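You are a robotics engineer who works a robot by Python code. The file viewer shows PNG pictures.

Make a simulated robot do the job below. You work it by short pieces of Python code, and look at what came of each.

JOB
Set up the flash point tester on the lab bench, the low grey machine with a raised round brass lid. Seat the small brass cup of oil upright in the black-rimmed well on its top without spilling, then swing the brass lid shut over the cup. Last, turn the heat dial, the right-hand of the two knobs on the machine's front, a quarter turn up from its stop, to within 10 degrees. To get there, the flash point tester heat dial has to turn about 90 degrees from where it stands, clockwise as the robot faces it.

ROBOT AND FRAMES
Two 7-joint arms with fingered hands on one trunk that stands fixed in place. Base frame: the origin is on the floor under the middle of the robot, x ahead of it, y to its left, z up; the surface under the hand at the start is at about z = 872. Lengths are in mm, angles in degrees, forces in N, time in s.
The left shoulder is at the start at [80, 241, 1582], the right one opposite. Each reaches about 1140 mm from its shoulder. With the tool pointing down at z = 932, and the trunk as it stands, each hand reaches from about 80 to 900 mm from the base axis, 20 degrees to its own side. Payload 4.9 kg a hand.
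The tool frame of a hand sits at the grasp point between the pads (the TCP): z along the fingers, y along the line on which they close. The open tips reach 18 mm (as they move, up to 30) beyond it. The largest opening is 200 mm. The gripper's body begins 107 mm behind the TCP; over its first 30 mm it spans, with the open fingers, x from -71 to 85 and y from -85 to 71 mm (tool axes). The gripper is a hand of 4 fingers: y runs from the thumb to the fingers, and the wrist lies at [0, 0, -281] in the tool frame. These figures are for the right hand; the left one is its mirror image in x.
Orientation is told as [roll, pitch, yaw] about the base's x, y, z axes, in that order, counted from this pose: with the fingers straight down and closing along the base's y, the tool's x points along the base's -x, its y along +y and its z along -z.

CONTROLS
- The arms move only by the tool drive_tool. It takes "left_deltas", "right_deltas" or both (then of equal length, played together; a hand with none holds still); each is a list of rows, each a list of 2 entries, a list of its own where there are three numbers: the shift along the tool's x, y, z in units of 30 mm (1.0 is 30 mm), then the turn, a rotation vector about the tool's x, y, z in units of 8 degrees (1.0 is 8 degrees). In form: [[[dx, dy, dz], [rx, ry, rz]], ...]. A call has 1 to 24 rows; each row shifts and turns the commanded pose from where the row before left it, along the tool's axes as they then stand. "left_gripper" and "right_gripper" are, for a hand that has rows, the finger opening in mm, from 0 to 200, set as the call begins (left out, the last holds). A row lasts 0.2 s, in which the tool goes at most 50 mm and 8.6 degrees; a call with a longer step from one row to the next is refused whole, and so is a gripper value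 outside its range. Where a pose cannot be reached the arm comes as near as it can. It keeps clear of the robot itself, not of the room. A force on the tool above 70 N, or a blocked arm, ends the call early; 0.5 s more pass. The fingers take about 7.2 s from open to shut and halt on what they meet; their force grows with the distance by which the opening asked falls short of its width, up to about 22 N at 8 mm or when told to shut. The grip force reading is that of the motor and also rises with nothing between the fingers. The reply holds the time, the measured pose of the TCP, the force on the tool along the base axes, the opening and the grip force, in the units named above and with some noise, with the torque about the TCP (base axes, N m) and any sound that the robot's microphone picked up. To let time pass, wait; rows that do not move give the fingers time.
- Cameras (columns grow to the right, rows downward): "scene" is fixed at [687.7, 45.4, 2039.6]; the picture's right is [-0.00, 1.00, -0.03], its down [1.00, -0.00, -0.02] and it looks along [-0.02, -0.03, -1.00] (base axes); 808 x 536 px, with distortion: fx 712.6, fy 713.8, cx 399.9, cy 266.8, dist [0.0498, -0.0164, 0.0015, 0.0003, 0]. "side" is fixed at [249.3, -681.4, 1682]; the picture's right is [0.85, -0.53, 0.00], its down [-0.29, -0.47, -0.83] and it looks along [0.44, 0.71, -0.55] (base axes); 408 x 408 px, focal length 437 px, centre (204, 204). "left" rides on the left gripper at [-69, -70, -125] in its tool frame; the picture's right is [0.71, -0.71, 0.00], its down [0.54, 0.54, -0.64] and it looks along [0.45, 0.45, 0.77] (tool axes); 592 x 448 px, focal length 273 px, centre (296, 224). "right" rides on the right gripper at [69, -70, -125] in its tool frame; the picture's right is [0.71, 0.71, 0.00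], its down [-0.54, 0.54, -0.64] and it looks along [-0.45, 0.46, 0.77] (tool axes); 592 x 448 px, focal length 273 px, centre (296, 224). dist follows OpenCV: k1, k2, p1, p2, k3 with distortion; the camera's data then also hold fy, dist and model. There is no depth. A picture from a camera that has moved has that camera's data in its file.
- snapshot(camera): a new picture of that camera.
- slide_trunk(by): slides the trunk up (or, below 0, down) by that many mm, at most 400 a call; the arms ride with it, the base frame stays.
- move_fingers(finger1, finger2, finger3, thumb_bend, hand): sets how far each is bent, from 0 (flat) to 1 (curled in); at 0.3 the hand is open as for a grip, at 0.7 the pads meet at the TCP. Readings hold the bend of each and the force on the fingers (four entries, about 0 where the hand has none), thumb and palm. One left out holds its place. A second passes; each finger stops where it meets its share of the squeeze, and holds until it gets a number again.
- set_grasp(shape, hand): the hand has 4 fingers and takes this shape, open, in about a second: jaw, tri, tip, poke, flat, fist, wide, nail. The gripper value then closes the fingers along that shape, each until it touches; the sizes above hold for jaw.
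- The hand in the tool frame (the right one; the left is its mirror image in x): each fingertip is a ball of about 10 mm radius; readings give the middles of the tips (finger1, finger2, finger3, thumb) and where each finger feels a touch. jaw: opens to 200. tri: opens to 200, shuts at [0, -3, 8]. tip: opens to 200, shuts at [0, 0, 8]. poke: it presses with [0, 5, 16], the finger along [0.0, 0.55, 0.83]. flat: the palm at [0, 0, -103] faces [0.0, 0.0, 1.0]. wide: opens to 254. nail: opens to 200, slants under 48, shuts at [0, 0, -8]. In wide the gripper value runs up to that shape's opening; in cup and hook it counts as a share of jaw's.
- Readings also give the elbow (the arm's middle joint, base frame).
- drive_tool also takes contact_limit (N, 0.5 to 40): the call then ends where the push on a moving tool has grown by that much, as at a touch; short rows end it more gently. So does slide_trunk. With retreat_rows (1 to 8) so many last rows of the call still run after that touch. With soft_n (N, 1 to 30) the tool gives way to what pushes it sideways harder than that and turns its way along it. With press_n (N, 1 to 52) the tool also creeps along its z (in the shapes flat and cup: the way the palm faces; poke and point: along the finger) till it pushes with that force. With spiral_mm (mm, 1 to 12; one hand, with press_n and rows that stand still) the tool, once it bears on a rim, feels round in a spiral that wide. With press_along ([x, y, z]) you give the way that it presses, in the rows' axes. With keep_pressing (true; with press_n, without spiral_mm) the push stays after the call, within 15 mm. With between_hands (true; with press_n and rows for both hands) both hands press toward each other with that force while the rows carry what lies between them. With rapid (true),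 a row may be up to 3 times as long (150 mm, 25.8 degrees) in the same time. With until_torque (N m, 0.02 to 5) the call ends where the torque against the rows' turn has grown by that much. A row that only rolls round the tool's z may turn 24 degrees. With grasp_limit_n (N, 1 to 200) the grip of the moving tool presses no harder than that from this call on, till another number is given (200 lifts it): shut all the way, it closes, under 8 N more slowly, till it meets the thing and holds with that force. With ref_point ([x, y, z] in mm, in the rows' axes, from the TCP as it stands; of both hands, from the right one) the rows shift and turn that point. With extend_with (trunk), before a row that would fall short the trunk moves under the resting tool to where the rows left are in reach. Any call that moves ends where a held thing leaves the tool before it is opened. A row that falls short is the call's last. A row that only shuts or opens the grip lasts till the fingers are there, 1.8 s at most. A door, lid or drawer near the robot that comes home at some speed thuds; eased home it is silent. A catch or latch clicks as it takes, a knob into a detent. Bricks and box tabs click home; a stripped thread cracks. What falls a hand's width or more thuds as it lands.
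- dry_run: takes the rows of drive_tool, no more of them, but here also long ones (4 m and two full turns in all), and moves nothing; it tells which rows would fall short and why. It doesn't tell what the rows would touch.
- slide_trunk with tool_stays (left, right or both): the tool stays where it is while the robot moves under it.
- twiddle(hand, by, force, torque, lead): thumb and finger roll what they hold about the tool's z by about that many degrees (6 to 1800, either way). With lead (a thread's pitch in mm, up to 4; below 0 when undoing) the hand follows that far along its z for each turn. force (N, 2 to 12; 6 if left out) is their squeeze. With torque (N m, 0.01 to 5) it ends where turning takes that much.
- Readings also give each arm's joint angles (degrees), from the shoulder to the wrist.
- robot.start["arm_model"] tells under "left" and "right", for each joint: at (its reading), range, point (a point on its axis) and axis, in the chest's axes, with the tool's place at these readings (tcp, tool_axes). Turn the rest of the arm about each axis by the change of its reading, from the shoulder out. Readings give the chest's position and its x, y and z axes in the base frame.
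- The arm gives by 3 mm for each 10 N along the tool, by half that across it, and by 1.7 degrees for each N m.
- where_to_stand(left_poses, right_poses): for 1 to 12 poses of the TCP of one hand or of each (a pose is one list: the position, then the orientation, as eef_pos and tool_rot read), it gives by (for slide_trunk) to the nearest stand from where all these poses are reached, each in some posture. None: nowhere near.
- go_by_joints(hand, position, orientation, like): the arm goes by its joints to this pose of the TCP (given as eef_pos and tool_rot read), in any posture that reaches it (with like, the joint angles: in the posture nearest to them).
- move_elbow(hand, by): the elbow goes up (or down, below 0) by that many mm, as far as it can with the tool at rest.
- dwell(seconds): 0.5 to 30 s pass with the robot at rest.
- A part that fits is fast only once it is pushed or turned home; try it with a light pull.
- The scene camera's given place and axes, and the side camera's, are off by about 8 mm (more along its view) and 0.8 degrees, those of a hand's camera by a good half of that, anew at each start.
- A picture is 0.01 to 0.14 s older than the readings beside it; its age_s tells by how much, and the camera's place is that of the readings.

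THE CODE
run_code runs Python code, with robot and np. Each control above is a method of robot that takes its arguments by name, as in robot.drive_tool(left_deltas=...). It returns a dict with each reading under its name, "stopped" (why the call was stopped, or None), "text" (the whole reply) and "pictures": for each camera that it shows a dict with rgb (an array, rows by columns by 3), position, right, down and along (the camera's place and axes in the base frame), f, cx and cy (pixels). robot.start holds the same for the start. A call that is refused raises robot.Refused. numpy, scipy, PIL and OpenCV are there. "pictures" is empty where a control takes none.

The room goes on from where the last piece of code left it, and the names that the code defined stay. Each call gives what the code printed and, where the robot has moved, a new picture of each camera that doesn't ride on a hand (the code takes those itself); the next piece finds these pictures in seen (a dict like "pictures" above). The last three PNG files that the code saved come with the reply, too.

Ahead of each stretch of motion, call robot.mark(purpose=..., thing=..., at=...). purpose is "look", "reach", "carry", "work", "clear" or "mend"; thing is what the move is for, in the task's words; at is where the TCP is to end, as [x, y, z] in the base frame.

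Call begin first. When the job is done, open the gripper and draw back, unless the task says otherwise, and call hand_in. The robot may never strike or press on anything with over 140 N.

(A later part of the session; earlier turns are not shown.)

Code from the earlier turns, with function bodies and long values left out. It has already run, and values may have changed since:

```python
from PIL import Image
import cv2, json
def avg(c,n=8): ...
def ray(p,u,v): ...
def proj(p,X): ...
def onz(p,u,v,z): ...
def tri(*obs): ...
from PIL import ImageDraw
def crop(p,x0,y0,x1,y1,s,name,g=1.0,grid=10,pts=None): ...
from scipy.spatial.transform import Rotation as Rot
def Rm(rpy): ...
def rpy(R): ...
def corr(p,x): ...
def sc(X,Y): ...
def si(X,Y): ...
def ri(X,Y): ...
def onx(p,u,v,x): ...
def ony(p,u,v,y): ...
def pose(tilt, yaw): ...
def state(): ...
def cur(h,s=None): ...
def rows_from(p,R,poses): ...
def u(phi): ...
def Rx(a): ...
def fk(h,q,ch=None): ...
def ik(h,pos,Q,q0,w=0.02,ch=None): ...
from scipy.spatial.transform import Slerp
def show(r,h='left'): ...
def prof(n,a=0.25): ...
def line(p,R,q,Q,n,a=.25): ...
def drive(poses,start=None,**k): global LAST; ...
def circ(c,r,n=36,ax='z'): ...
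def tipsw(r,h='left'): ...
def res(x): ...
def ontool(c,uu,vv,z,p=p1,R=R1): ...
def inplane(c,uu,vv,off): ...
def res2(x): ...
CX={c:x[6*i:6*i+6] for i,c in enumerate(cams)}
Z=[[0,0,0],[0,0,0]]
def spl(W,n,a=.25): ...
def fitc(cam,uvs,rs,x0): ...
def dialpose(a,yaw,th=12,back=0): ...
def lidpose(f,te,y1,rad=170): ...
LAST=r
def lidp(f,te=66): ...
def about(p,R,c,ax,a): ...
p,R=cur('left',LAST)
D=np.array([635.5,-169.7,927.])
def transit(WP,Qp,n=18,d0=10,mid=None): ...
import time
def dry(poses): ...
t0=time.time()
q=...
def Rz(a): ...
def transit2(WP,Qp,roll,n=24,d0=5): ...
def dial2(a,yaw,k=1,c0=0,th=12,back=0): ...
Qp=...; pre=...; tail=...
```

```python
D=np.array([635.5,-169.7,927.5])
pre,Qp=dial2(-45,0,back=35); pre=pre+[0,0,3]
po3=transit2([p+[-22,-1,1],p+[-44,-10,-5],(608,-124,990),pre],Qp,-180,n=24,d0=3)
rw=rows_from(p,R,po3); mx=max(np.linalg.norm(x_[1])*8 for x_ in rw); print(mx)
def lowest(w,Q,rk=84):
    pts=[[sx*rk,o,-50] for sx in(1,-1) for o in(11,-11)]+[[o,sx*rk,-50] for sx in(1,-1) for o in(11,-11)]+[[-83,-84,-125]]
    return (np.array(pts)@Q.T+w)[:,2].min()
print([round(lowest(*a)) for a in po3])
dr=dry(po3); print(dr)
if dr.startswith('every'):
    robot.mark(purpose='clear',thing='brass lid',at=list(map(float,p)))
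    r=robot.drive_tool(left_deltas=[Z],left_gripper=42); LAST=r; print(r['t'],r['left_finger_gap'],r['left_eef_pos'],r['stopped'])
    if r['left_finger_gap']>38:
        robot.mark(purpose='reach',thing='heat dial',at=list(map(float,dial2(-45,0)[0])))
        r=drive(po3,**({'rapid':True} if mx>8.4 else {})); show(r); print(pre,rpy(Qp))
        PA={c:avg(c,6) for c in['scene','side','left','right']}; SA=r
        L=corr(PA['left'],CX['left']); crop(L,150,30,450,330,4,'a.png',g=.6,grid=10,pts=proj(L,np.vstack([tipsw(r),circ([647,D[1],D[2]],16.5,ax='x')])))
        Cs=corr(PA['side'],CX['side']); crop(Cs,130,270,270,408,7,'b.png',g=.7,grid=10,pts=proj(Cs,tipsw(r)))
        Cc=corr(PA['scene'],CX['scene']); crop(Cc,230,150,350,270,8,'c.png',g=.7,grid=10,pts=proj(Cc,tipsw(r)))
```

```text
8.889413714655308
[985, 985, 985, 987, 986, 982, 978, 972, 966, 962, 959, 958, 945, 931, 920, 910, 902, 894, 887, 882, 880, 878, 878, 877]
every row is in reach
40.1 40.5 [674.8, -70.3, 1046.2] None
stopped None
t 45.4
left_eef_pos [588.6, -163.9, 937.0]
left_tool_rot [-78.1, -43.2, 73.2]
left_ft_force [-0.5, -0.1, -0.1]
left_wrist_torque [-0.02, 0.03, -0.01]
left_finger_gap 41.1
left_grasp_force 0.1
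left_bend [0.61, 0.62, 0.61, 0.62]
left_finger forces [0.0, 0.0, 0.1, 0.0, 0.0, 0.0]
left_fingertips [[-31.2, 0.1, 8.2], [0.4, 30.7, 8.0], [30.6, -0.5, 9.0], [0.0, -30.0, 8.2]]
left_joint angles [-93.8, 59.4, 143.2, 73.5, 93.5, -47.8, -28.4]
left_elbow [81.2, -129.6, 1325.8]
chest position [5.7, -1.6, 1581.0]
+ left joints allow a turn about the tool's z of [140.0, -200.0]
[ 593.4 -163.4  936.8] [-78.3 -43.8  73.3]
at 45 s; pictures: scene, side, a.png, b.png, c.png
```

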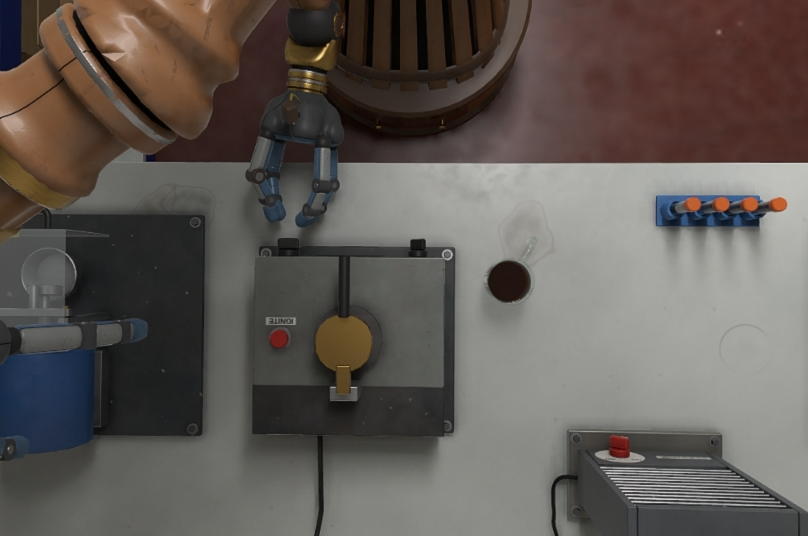

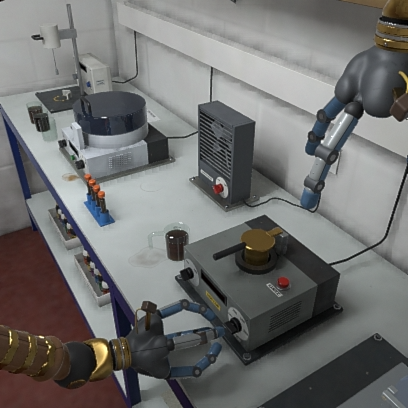

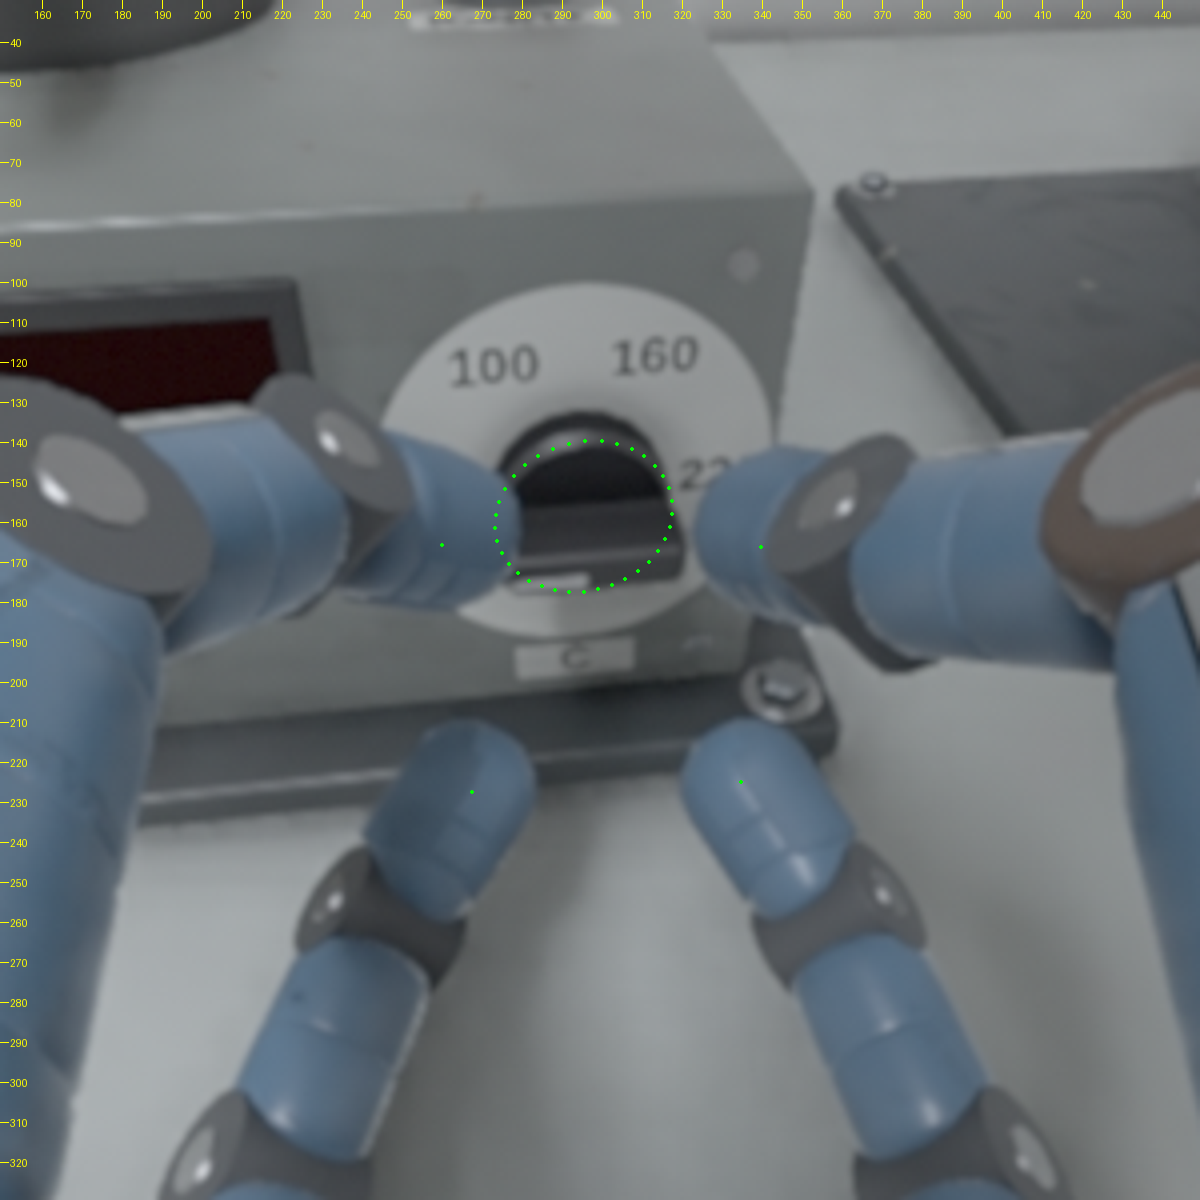

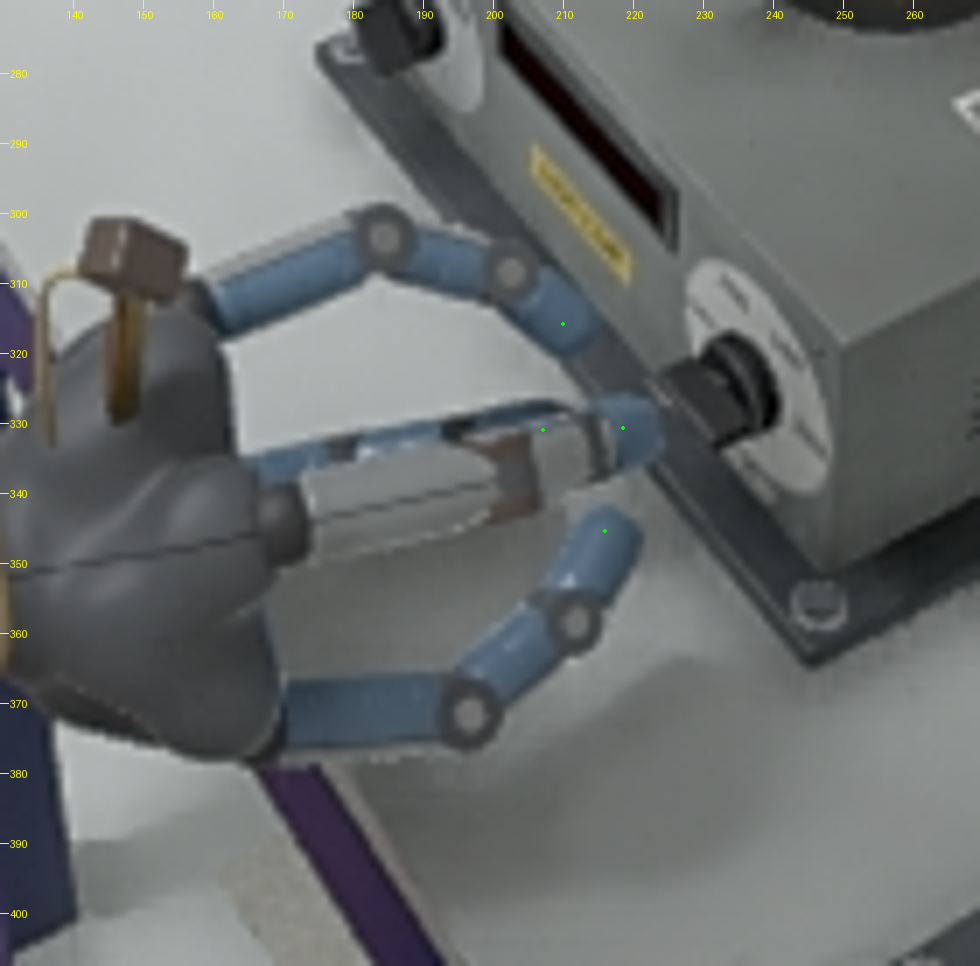

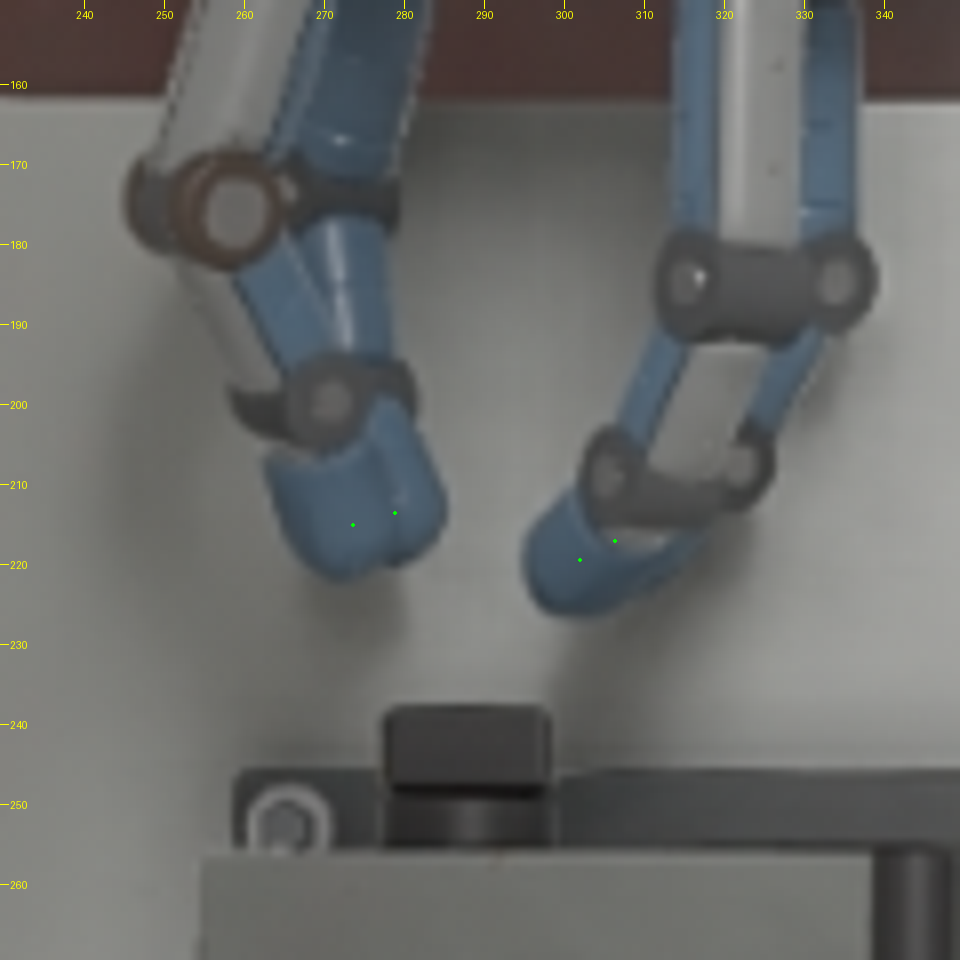

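```python
def rect(cam,xp,c,half=55,s=8,name=None,g=.6):
    n=2*half*s; a=(np.arange(n)+.5)/s-half; Yy,Zz=np.meshgrid(c[0]-a,c[1]-a)
    uv=proj(cam,np.c_[np.full(n*n,xp),Yy.ravel(),Zz.ravel()]).astype(np.float32).reshape(n,n,2)
    im=cv2.remap(cam['rgbf'].astype(np.float32),uv[...,0],uv[...,1],cv2.INTER_CUBIC); im=(255*(np.clip(im,0,255)/255)**g).astype(np.uint8)
    I=Image.fromarray(im); d=ImageDraw.Draw(I)
    for k in range(0,n,16): d.point((k,n//2),fill=(0,255,0)); d.point((n//2,k),fill=(0,255,0))
    if name: I.save(name)
    return I
LA=L
rect(L,629.5,(-169.7,926),30,14,'a.png'); rect(L,660,(-169.7,926),62,7,'b.png')
```

```text
at 45 s; pictures: a.png, b.png
```

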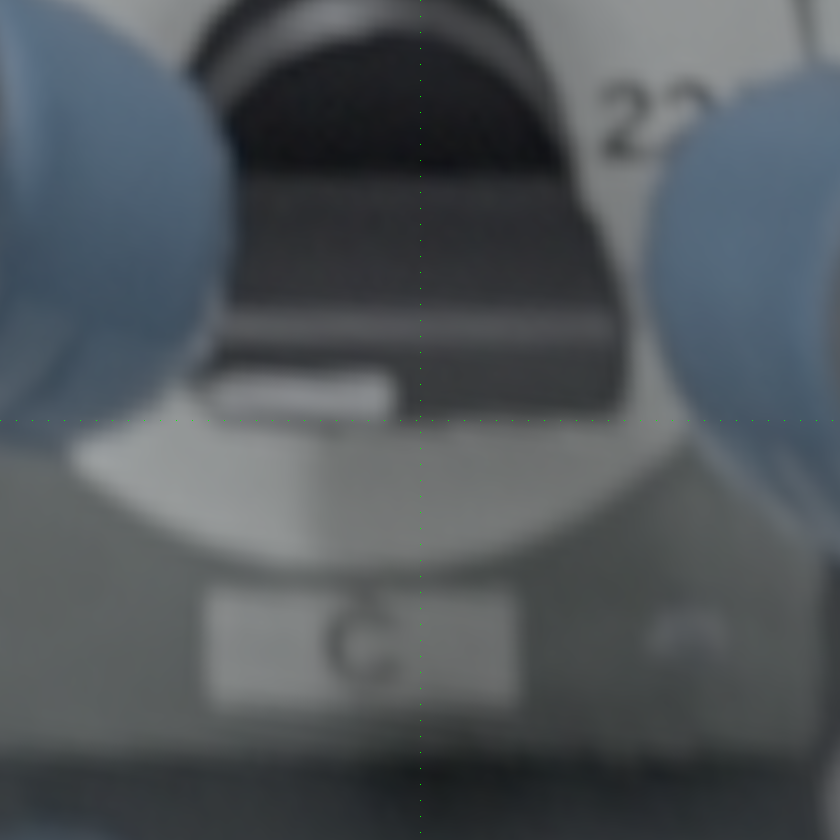

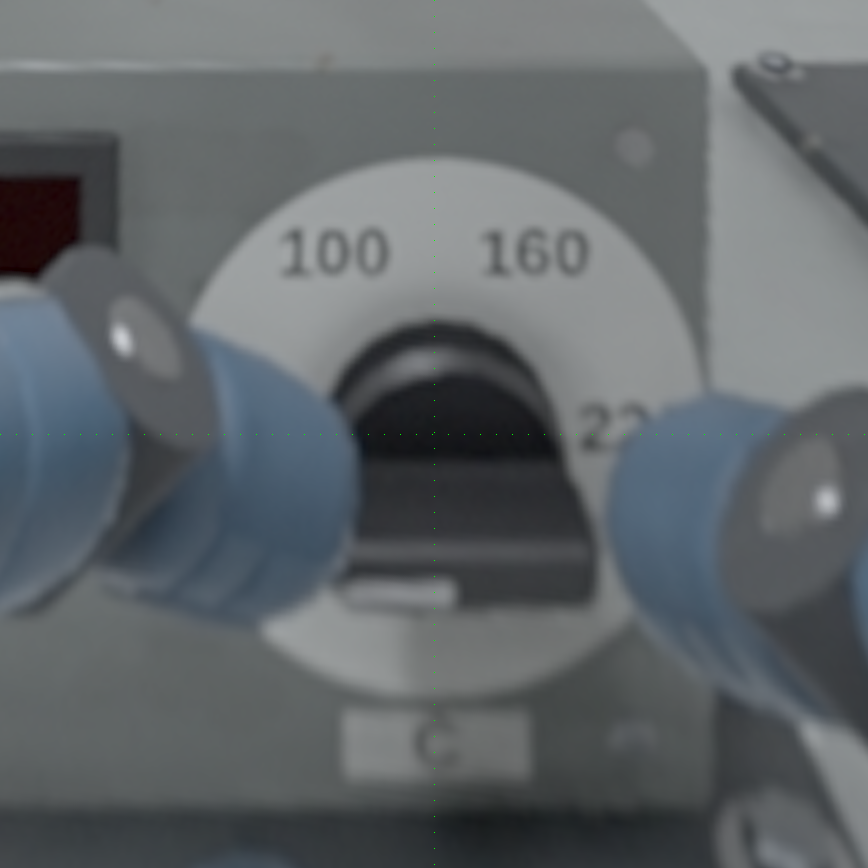

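```python
D=np.array([636.3,-170,927.5])
g,Qg=dial2(-45,0)
p,R=cur('left',LAST)
r=drive(line(p,R,g,Qg,6,.4),left_gripper=34); show(r); print(g)
PB={c:avg(c,6) for c in['scene','side','left']}; SB=r
L=corr(PB['left'],CX['left']); crop(L,200,90,400,290,5,'a.png',g=.6,grid=10,pts=proj(L,np.vstack([tipsw(r),circ([647,D[1],D[2]],16.5,ax='x')])))
Cs=corr(PB['side'],CX['side']); crop(Cs,150,280,270,390,8,'b.png',g=.7,grid=10,pts=proj(Cs,tipsw(r)))
Cc=corr(PB['scene'],CX['scene']); crop(Cc,245,195,335,270,10,'c.png',g=.7,grid=10,pts=proj(Cc,tipsw(r)))
print(tipsw(r))
```

```text
stopped None
t 47.1
left_eef_pos [629.4, -168.5, 927.5]
left_tool_rot [-78.0, -43.8, 73.2]
left_ft_force [1.0, -0.2, -0.7]
left_wrist_torque [-0.03, 0.04, 0.02]
left_finger_gap 33.8
left_grasp_force 0.0
left_bend [0.63, 0.63, 0.63, 0.63]
left_finger forces [0.0, 0.0, 0.0, 0.0, 0.1, 0.0]
left_fingertips [[-25.6, 0.3, 8.3], [0.3, 27.2, 8.3], [25.9, 0.0, 8.1], [-0.2, -26.8, 7.7]]
left_joint angles [-88.3, 57.6, 140.3, 67.5, 93.0, -46.9, -31.6]
left_elbow [118.3, -117.8, 1314.0]
chest position [5.9, -1.5, 1581.0]
+ left joints allow a turn about the tool's z of [140.0, -220.0]
[ 628.5 -168.8  928.7]
[[ 642.9 -151.8  943.8]
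 [ 637.4 -150.6  906.8]
 [ 631.9 -187.6  908.4]
 [ 637.1 -188.5  945.4]]
at 47 s; pictures: scene, side, a.png, b.png, c.png
```

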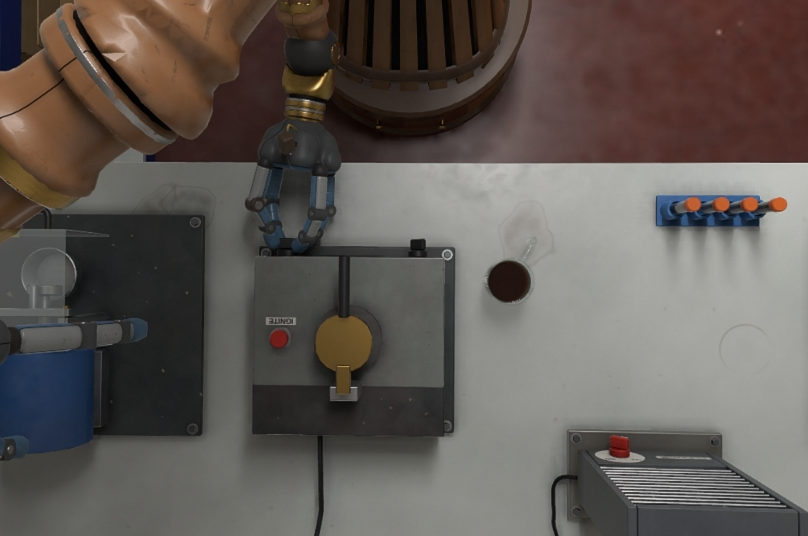

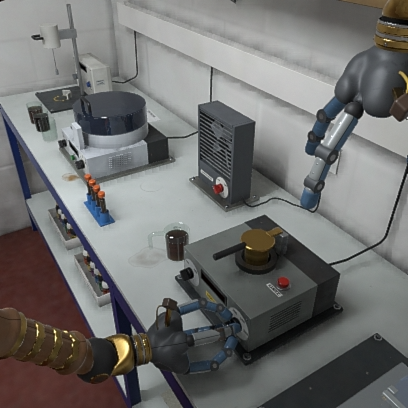

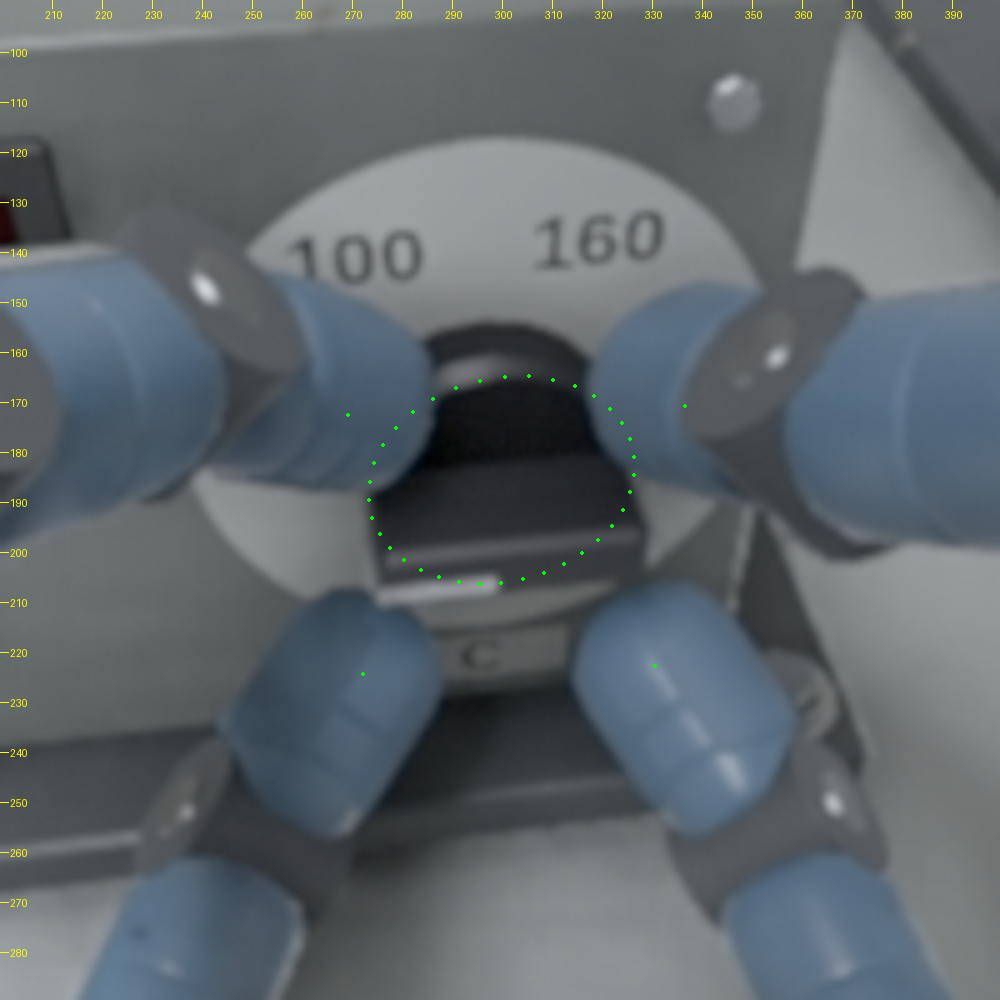

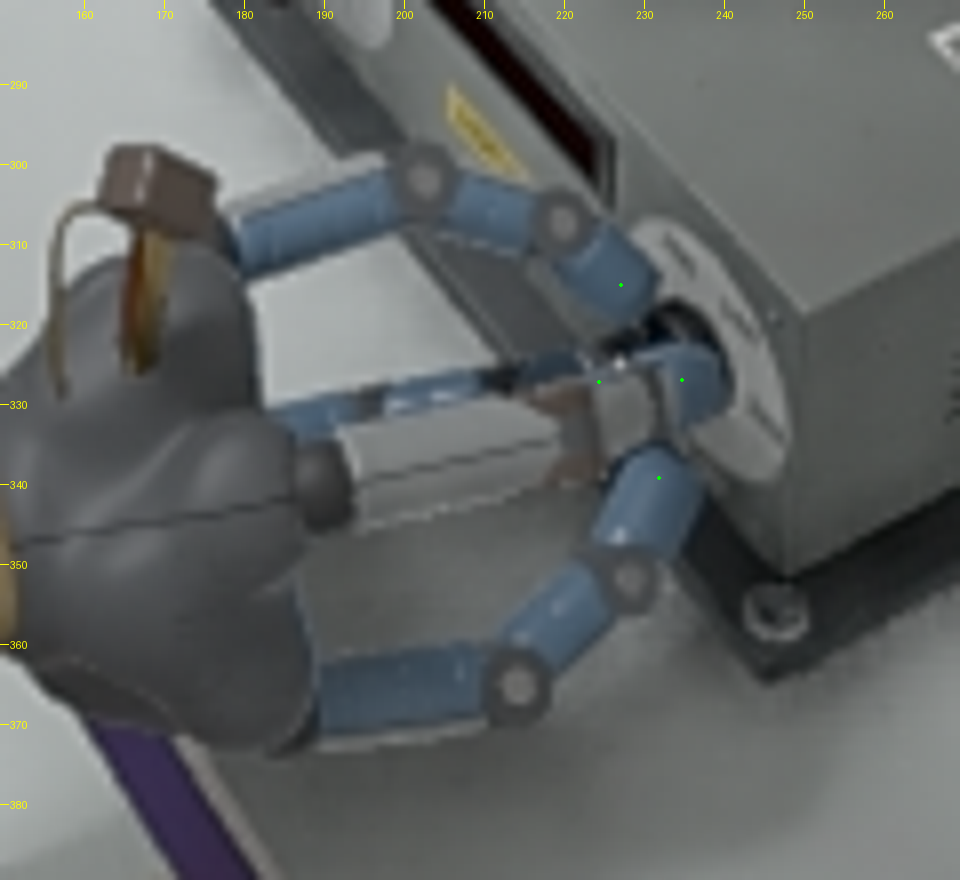

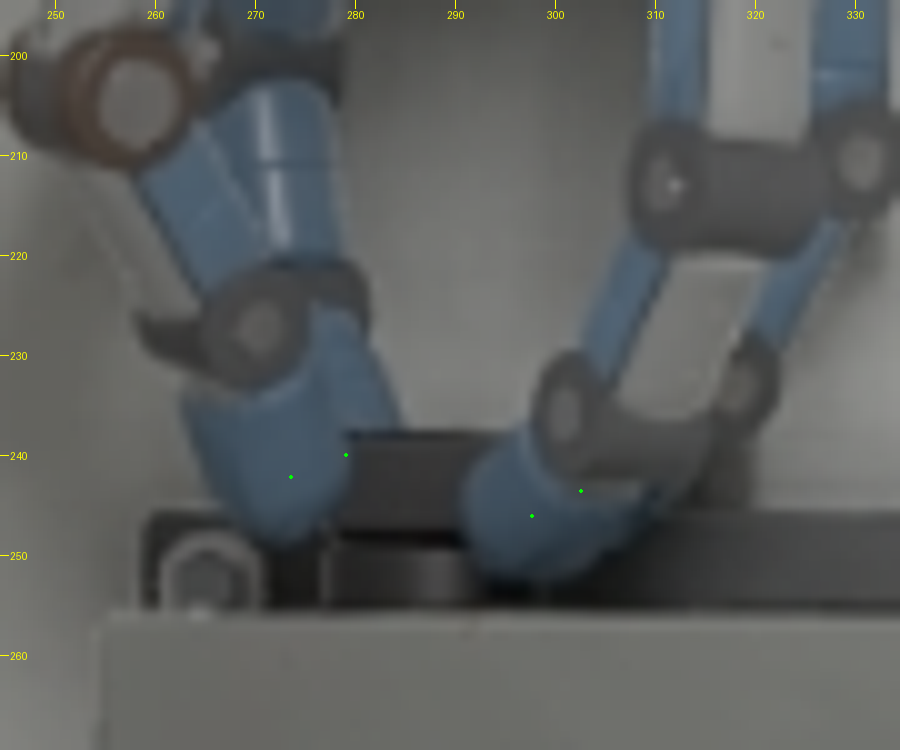

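```python
p,R=cur('left',LAST)
r=drive([(p+[-1,0,0.8],R)]*5,left_gripper=0,grasp_limit_n=12); show(r); print(tipsw(r))
p,R=cur('left',LAST); print('touch',np.array(r['left_touch'])@R.T+p if r.get('left_touch') and all(t is not None and len(t)==3 for t in r['left_touch']) else None)
PC={c:avg(c,6) for c in['scene','side','left']}; SC=r
L=corr(PC['left'],CX['left']); crop(L,200,90,400,290,5,'a.png',g=.6,grid=10)
Cs=corr(PC['side'],CX['side']); crop(Cs,150,280,270,390,8,'b.png',g=.7,grid=10,pts=proj(Cs,tipsw(r)))
```

```text
stopped None
t 48.7
left_eef_pos [627.6, -169.5, 928.5]
left_tool_rot [-78.5, -43.8, 73.3]
left_ft_force [1.5, 1.1, 3.1]
left_wrist_torque [-0.09, -0.18, 0.13]
left_finger_gap 18.2
left_grasp_force 10.4
left_bend [0.66, 0.68, 0.68, 0.66]
left_finger forces [9.7, 5.2, 6.1, 0.0, 7.7, 0.1]
left_fingertips [[-21.3, -0.1, 6.6], [0.9, 15.7, 7.3], [15.4, 1.5, 8.2], [-0.1, -17.4, 8.1]]
left_joint angles [-88.4, 57.4, 140.3, 67.4, 93.2, -47.3, -31.6]
left_elbow [116.3, -116.7, 1315.3]
chest position [5.8, -1.4, 1581.0]
+ left_mean force [-0.2, 0.55, 1.08]
+ left_touch [[-18.7, 1.1, 17.7], [-4.3, 10.7, 5.3], [10.8, -4.6, 6.7], [4.5, -12.2, 9.0]]
+ right_mean force [-0.34, 0.05, -0.08]
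+ left joints allow a turn about the tool's z of [140.0, -220.0]
[[ 638.5 -155.8  942.4]
 [ 634.6 -160.1  915.7]
 [ 632.4 -180.3  915.6]
 [ 635.5 -182.9  939.7]]
touch [[ 648.8 -158.4  938.1]
 [ 633.7 -159.8  923.1]
 [ 631.9 -181.2  923.3]
 [ 635.4 -182.6  932.7]]
at 49 s; pictures: scene, side, a.png, b.png
```

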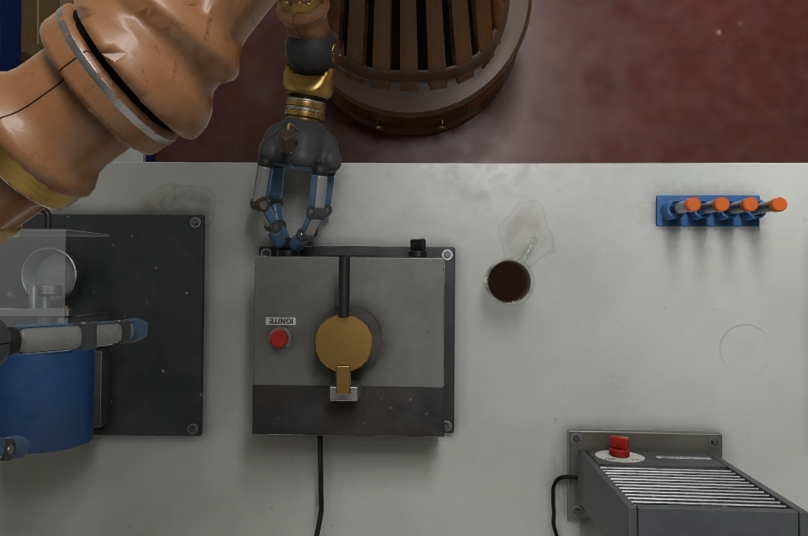

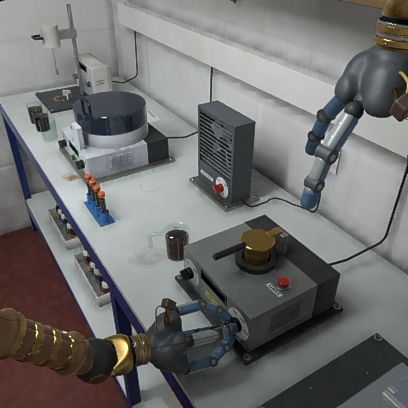

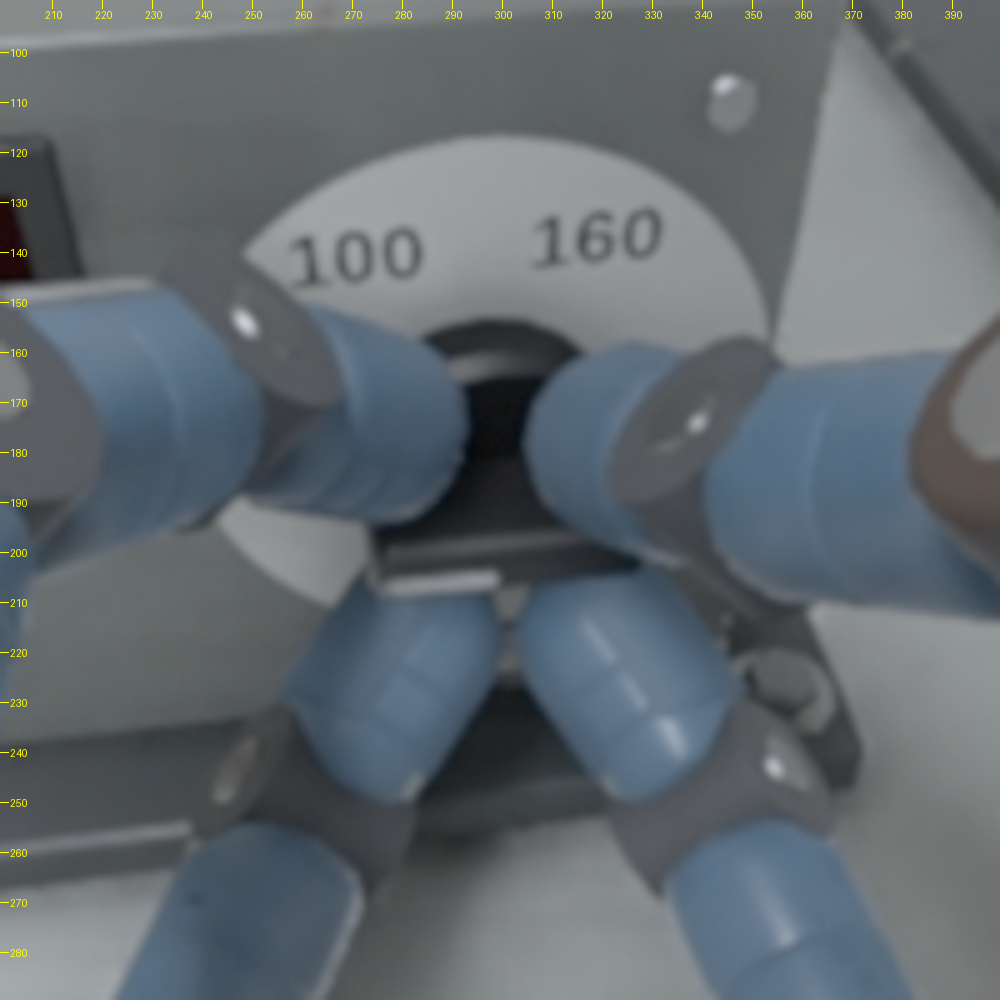

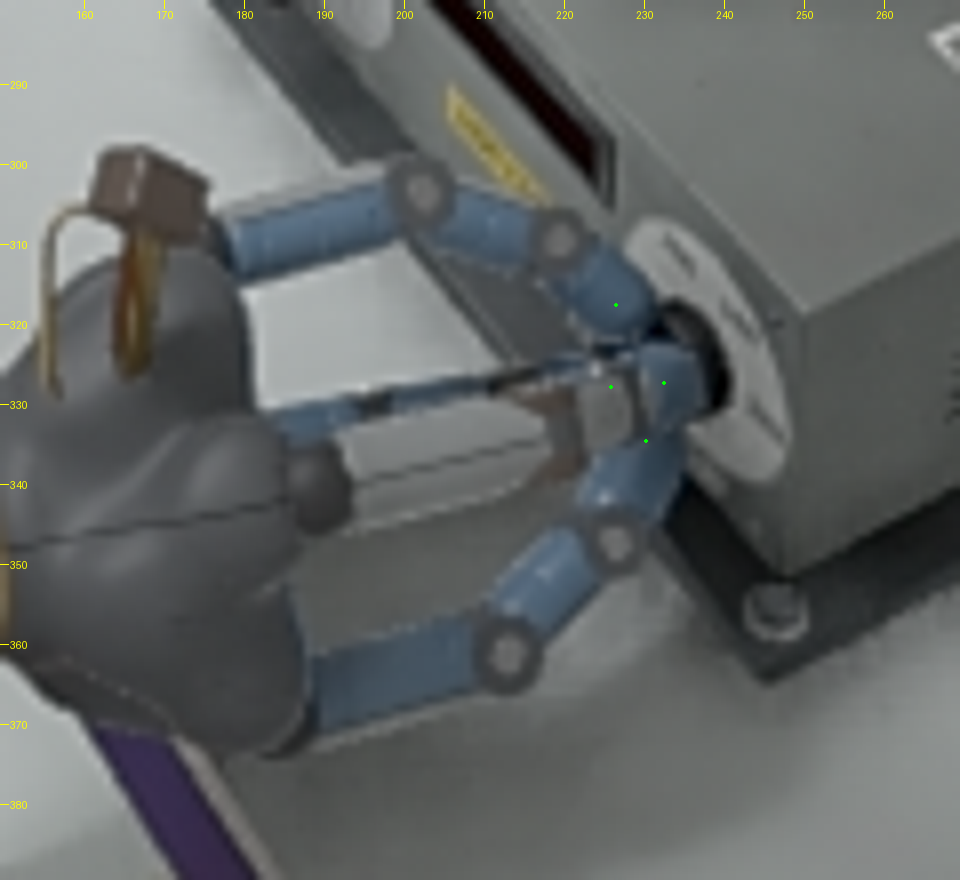

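```python
p,R=cur('left',LAST); RD0=R.copy()
AX=np.array([636,-170.4,927.8])
po4=[about(p,R,AX,'x',90*s) for s in prof(15,.25)]
dr=dry(po4); print(dr)
if dr.startswith('every'):
    robot.mark(purpose='work',thing='heat dial',at=list(map(float,po4[-1][0])))
    r=drive(po4); show(r); print(po4[-1][0],tipsw(r))
    print('turned',Rot.from_matrix(cur('left',r)[1]@RD0.T).as_rotvec(degrees=True))
    PD={c:avg(c,6) for c in['scene','side','left']}; SD=r
    L=corr(PD['left'],CX['left']); crop(L,200,90,400,290,5,'a.png',g=.6,grid=10)
    rect(L,631,(-170.3,927.5),30,14,'b.png')
    Cs=corr(PD['side'],CX['side']); crop(Cs,150,280,280,400,8,'c.png',g=.7,grid=10)
```

```text
every row is in reach
stopped None
t 52.2
left_eef_pos [628.6, -171.3, 929.9]
left_tool_rot [78.2, -43.5, -73.8]
left_ft_force [1.1, 2.7, 0.7]
left_wrist_torque [-0.01, -0.13, -0.16]
left_finger_gap 19.0
left_grasp_force 11.8
left_bend [0.66, 0.68, 0.68, 0.66]
left_finger forces [12.0, 10.0, 11.8, 0.0, 9.8, 0.0]
left_fingertips [[-21.3, -0.1, 6.6], [0.9, 15.7, 7.3], [17.7, 1.8, 8.0], [-0.9, -16.1, 7.2]]
left_joint angles [-84.6, 58.2, 139.9, 54.0, 121.7, -51.2, -150.3]
left_elbow [141.1, -120.3, 1319.5]
chest position [6.1, -1.5, 1581.3]
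+ left_touch [[-19.5, 2.6, 18.1], [-4.1, 11.5, 5.7], [12.7, -4.2, 7.4], [4.9, -11.6, 8.0]]
+ left joints allow a turn about the tool's z of [20.0, -340.0]
+ heard click
[ 627.6 -171.1  928.7] [[ 639.4 -185.3  943.5]
 [ 635.7 -158.6  939.3]
 [ 632.9 -156.6  917.8]
 [ 635.7 -182.3  918. ]]
turned [90.3 -0.3 -0.3]
at 52 s; pictures: scene, side, a.png, b.png, c.png
```

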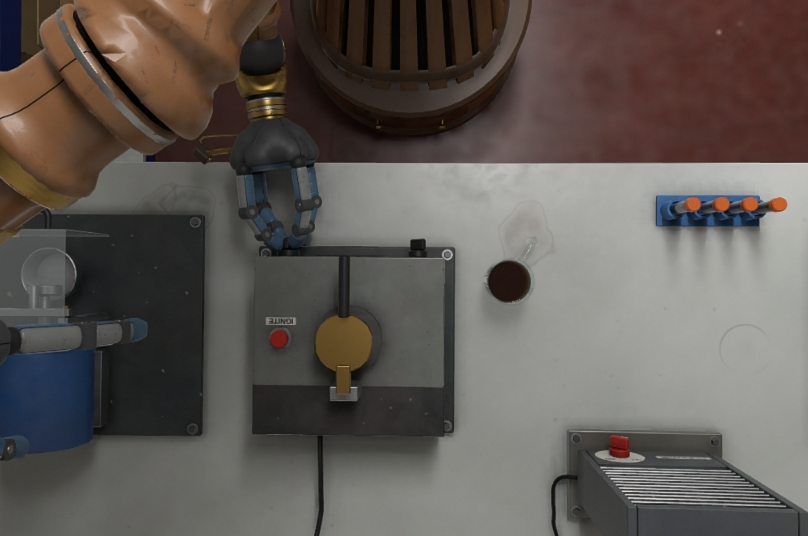

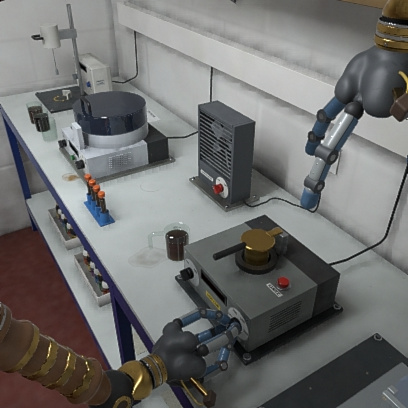

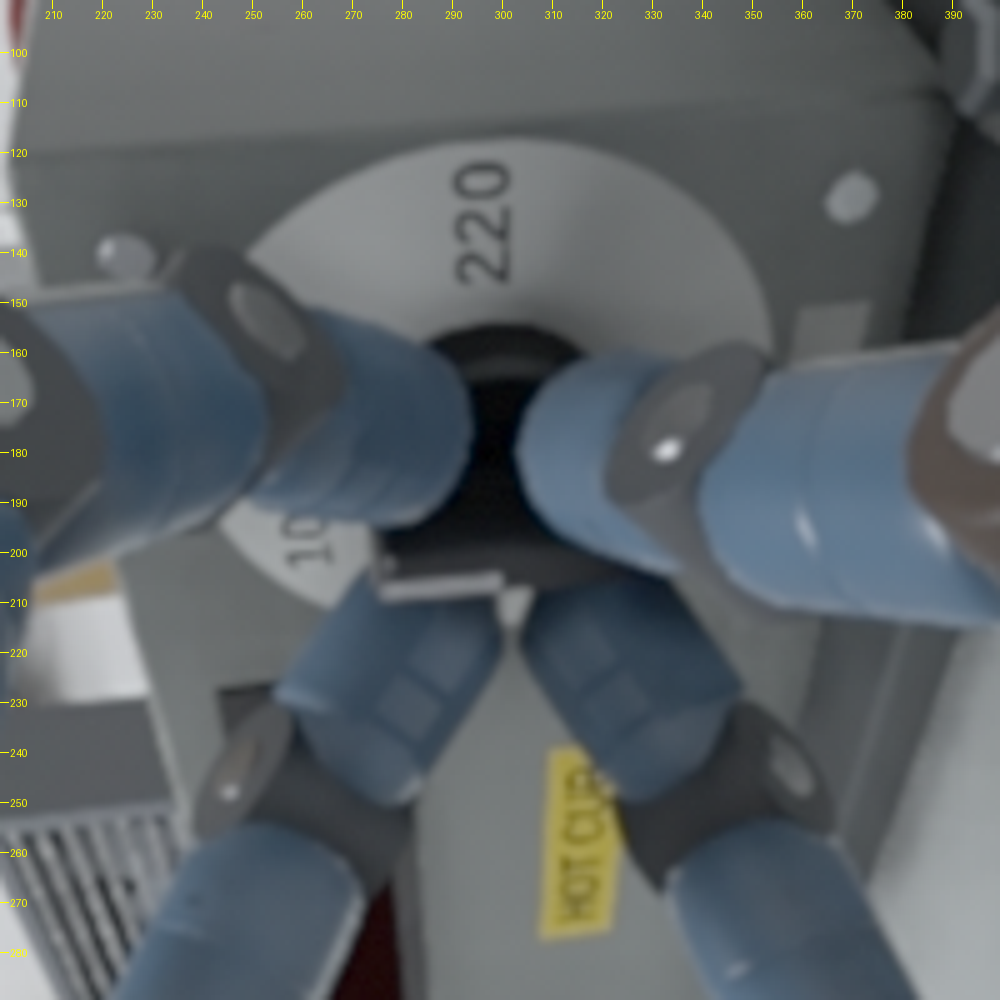

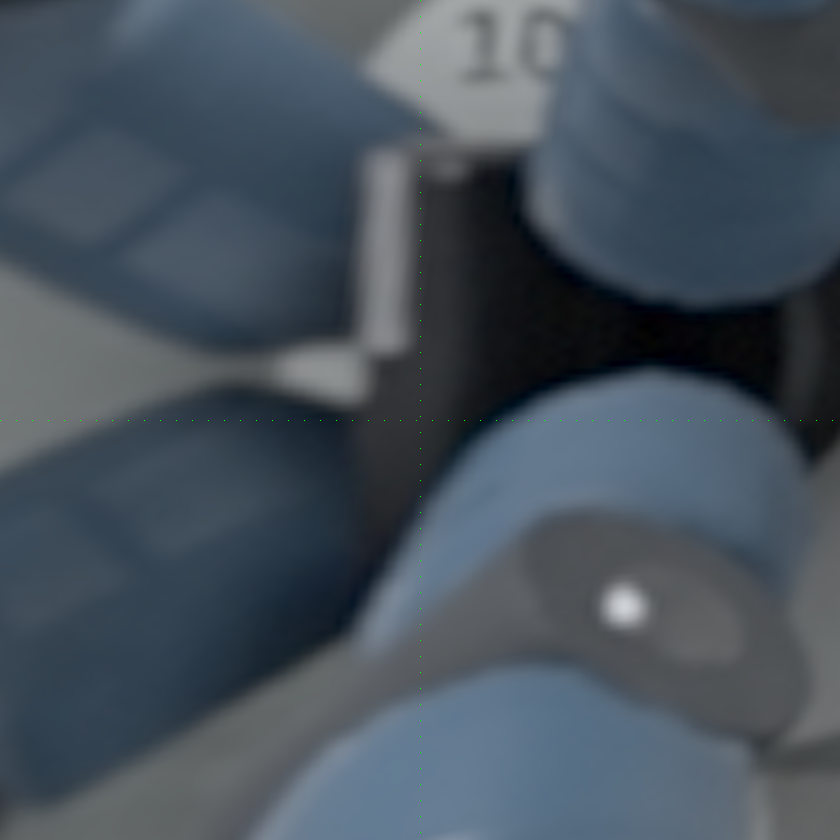

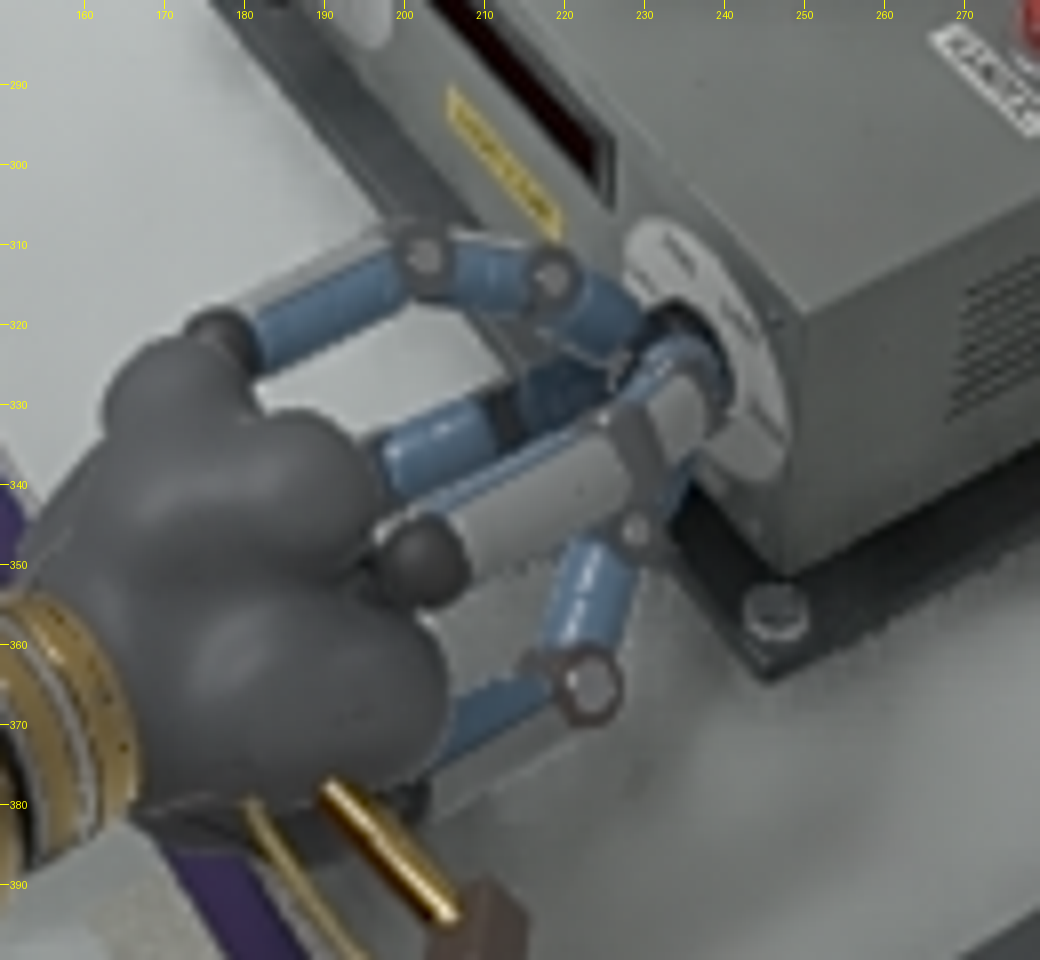

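```python
p,R=cur('left',LAST)
robot.mark(purpose='clear',thing='heat dial',at=list(map(float,p+[-90,-15,50])))
r=robot.drive_tool(left_deltas=[Z],left_gripper=38); LAST=r; show(r)
L=corr(avg('left',6),CX['left']); rect(L,631,(-170.3,927.5),30,14,'a.png')
p,R=cur('left',LAST)
for e in([-90,-15,50],[-90,-15,30],[-75,-12,30],[-110,-15,40]):
    W=spl([p,p-30*R[:,2],p+e],8,.35); print(e,dry([(w,R) for w in W]))
```

```text
stopped None
t 53.5
left_eef_pos [628.6, -171.3, 929.5]
left_tool_rot [77.8, -43.6, -73.3]
left_ft_force [1.2, -0.6, 0.0]
left_wrist_torque [-0.01, 0.0, -0.01]
left_finger_gap 37.8
left_grasp_force 0.1
left_bend [0.62, 0.62, 0.62, 0.63]
left_finger forces [0.1, 0.1, 0.0, 0.1, 0.0, 0.0]
left_fingertips [[-29.2, -0.2, 7.6], [-0.4, 29.5, 7.5], [29.3, -0.4, 8.0], [-0.3, -28.2, 8.0]]
left_joint angles [-84.4, 58.4, 140.2, 54.0, 121.7, -51.1, -150.4]
left_elbow [140.9, -119.1, 1322.1]
chest position [6.2, -1.8, 1581.3]
+ left_mean force [0.36, 1.34, 0.41]
+ right_mean force [0.16, 0.05, 0.02]
+ left joints allow a turn about the tool's z of [20.0, -340.0]
[-90, -15, 50] every row is in reach
[-90, -15, 30] every row is in reach
[-75, -12, 30] every row is in reach
[-110, -15, 40] every row is in reach
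at 54 s; pictures: scene, side, a.png
```

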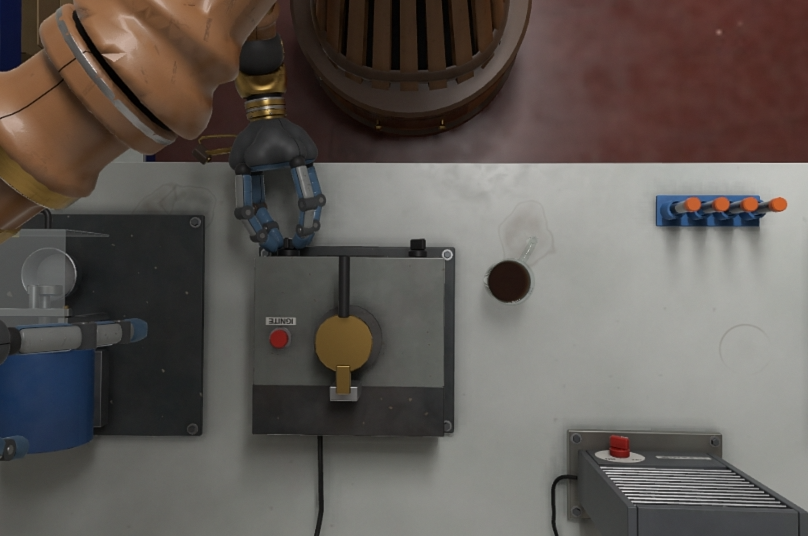

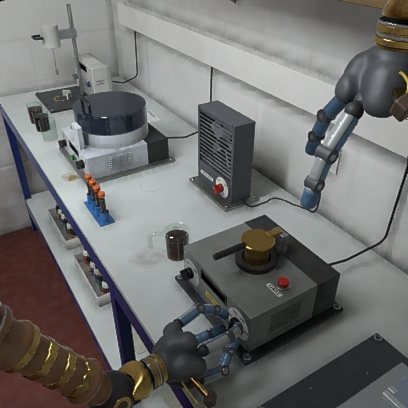

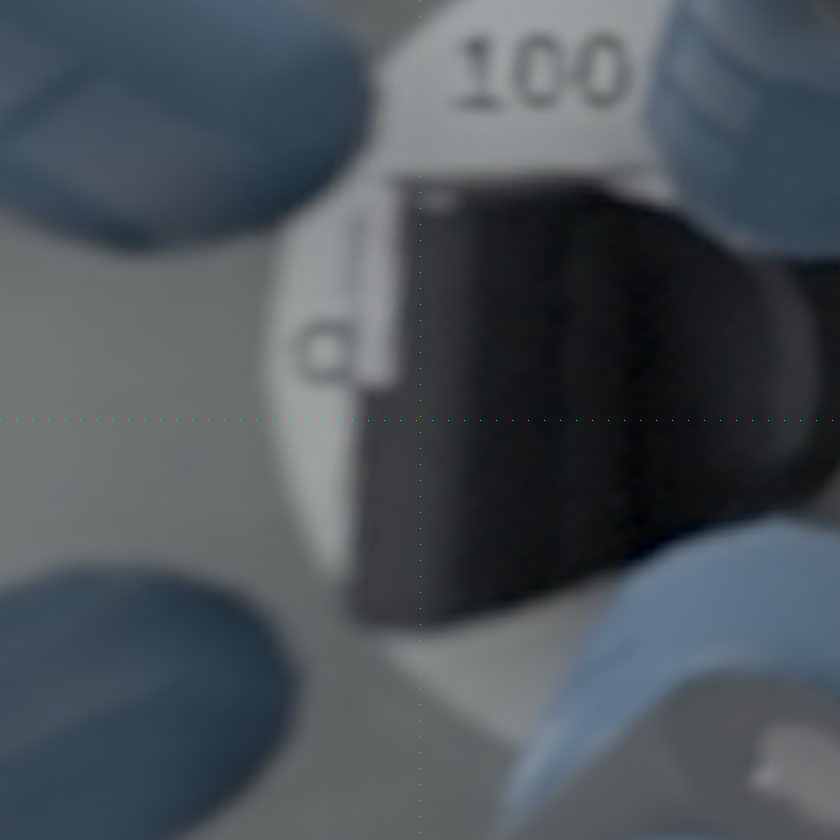

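```python
W=spl([p,p-30*R[:,2],p+[-90,-15,50]],8,.35)
r=drive([(w,R) for w in W],left_gripper=80); show(r)
PE={c:avg(c,8) for c in['scene','side','left','right']}
Cs=corr(PE['side'],CX['side']); crop(Cs,150,170,350,370,5,'a.png',g=.7,grid=0)
Cr=corr(PE['right'],CX['right']); crop(Cr,260,50,480,270,4,'b.png',g=.7,grid=0)
L=corr(PE['left'],CX['left']); rect(L,631,(-170.3,927.5),55,7,'c.png')
```

```text
stopped None
t 55.5
left_eef_pos [537.8, -187.2, 979.6]
left_tool_rot [77.8, -43.6, -73.3]
left_ft_force [-0.5, 0.5, 0.6]
left_wrist_torque [-0.03, 0.01, -0.01]
left_finger_gap 79.9
left_grasp_force 0.0
left_bend [0.54, 0.54, 0.54, 0.54]
left_finger forces [0.1, 0.0, 0.1, 0.0, 0.1, 0.0]
left_fingertips [[-49.9, 0.2, 8.4], [-0.5, 49.8, 7.4], [49.7, -0.4, 8.3], [-0.2, -49.7, 8.2]]
left_joint angles [-97.5, 67.0, 145.2, 70.8, 123.3, -50.2, -146.5]
left_elbow [51.3, -159.4, 1378.8]
chest position [6.1, -3.2, 1582.2]
+ left joints allow a turn about the tool's z of [20.0, -40.0]
at 56 s; pictures: scene, side, a.png, b.png, c.png
```

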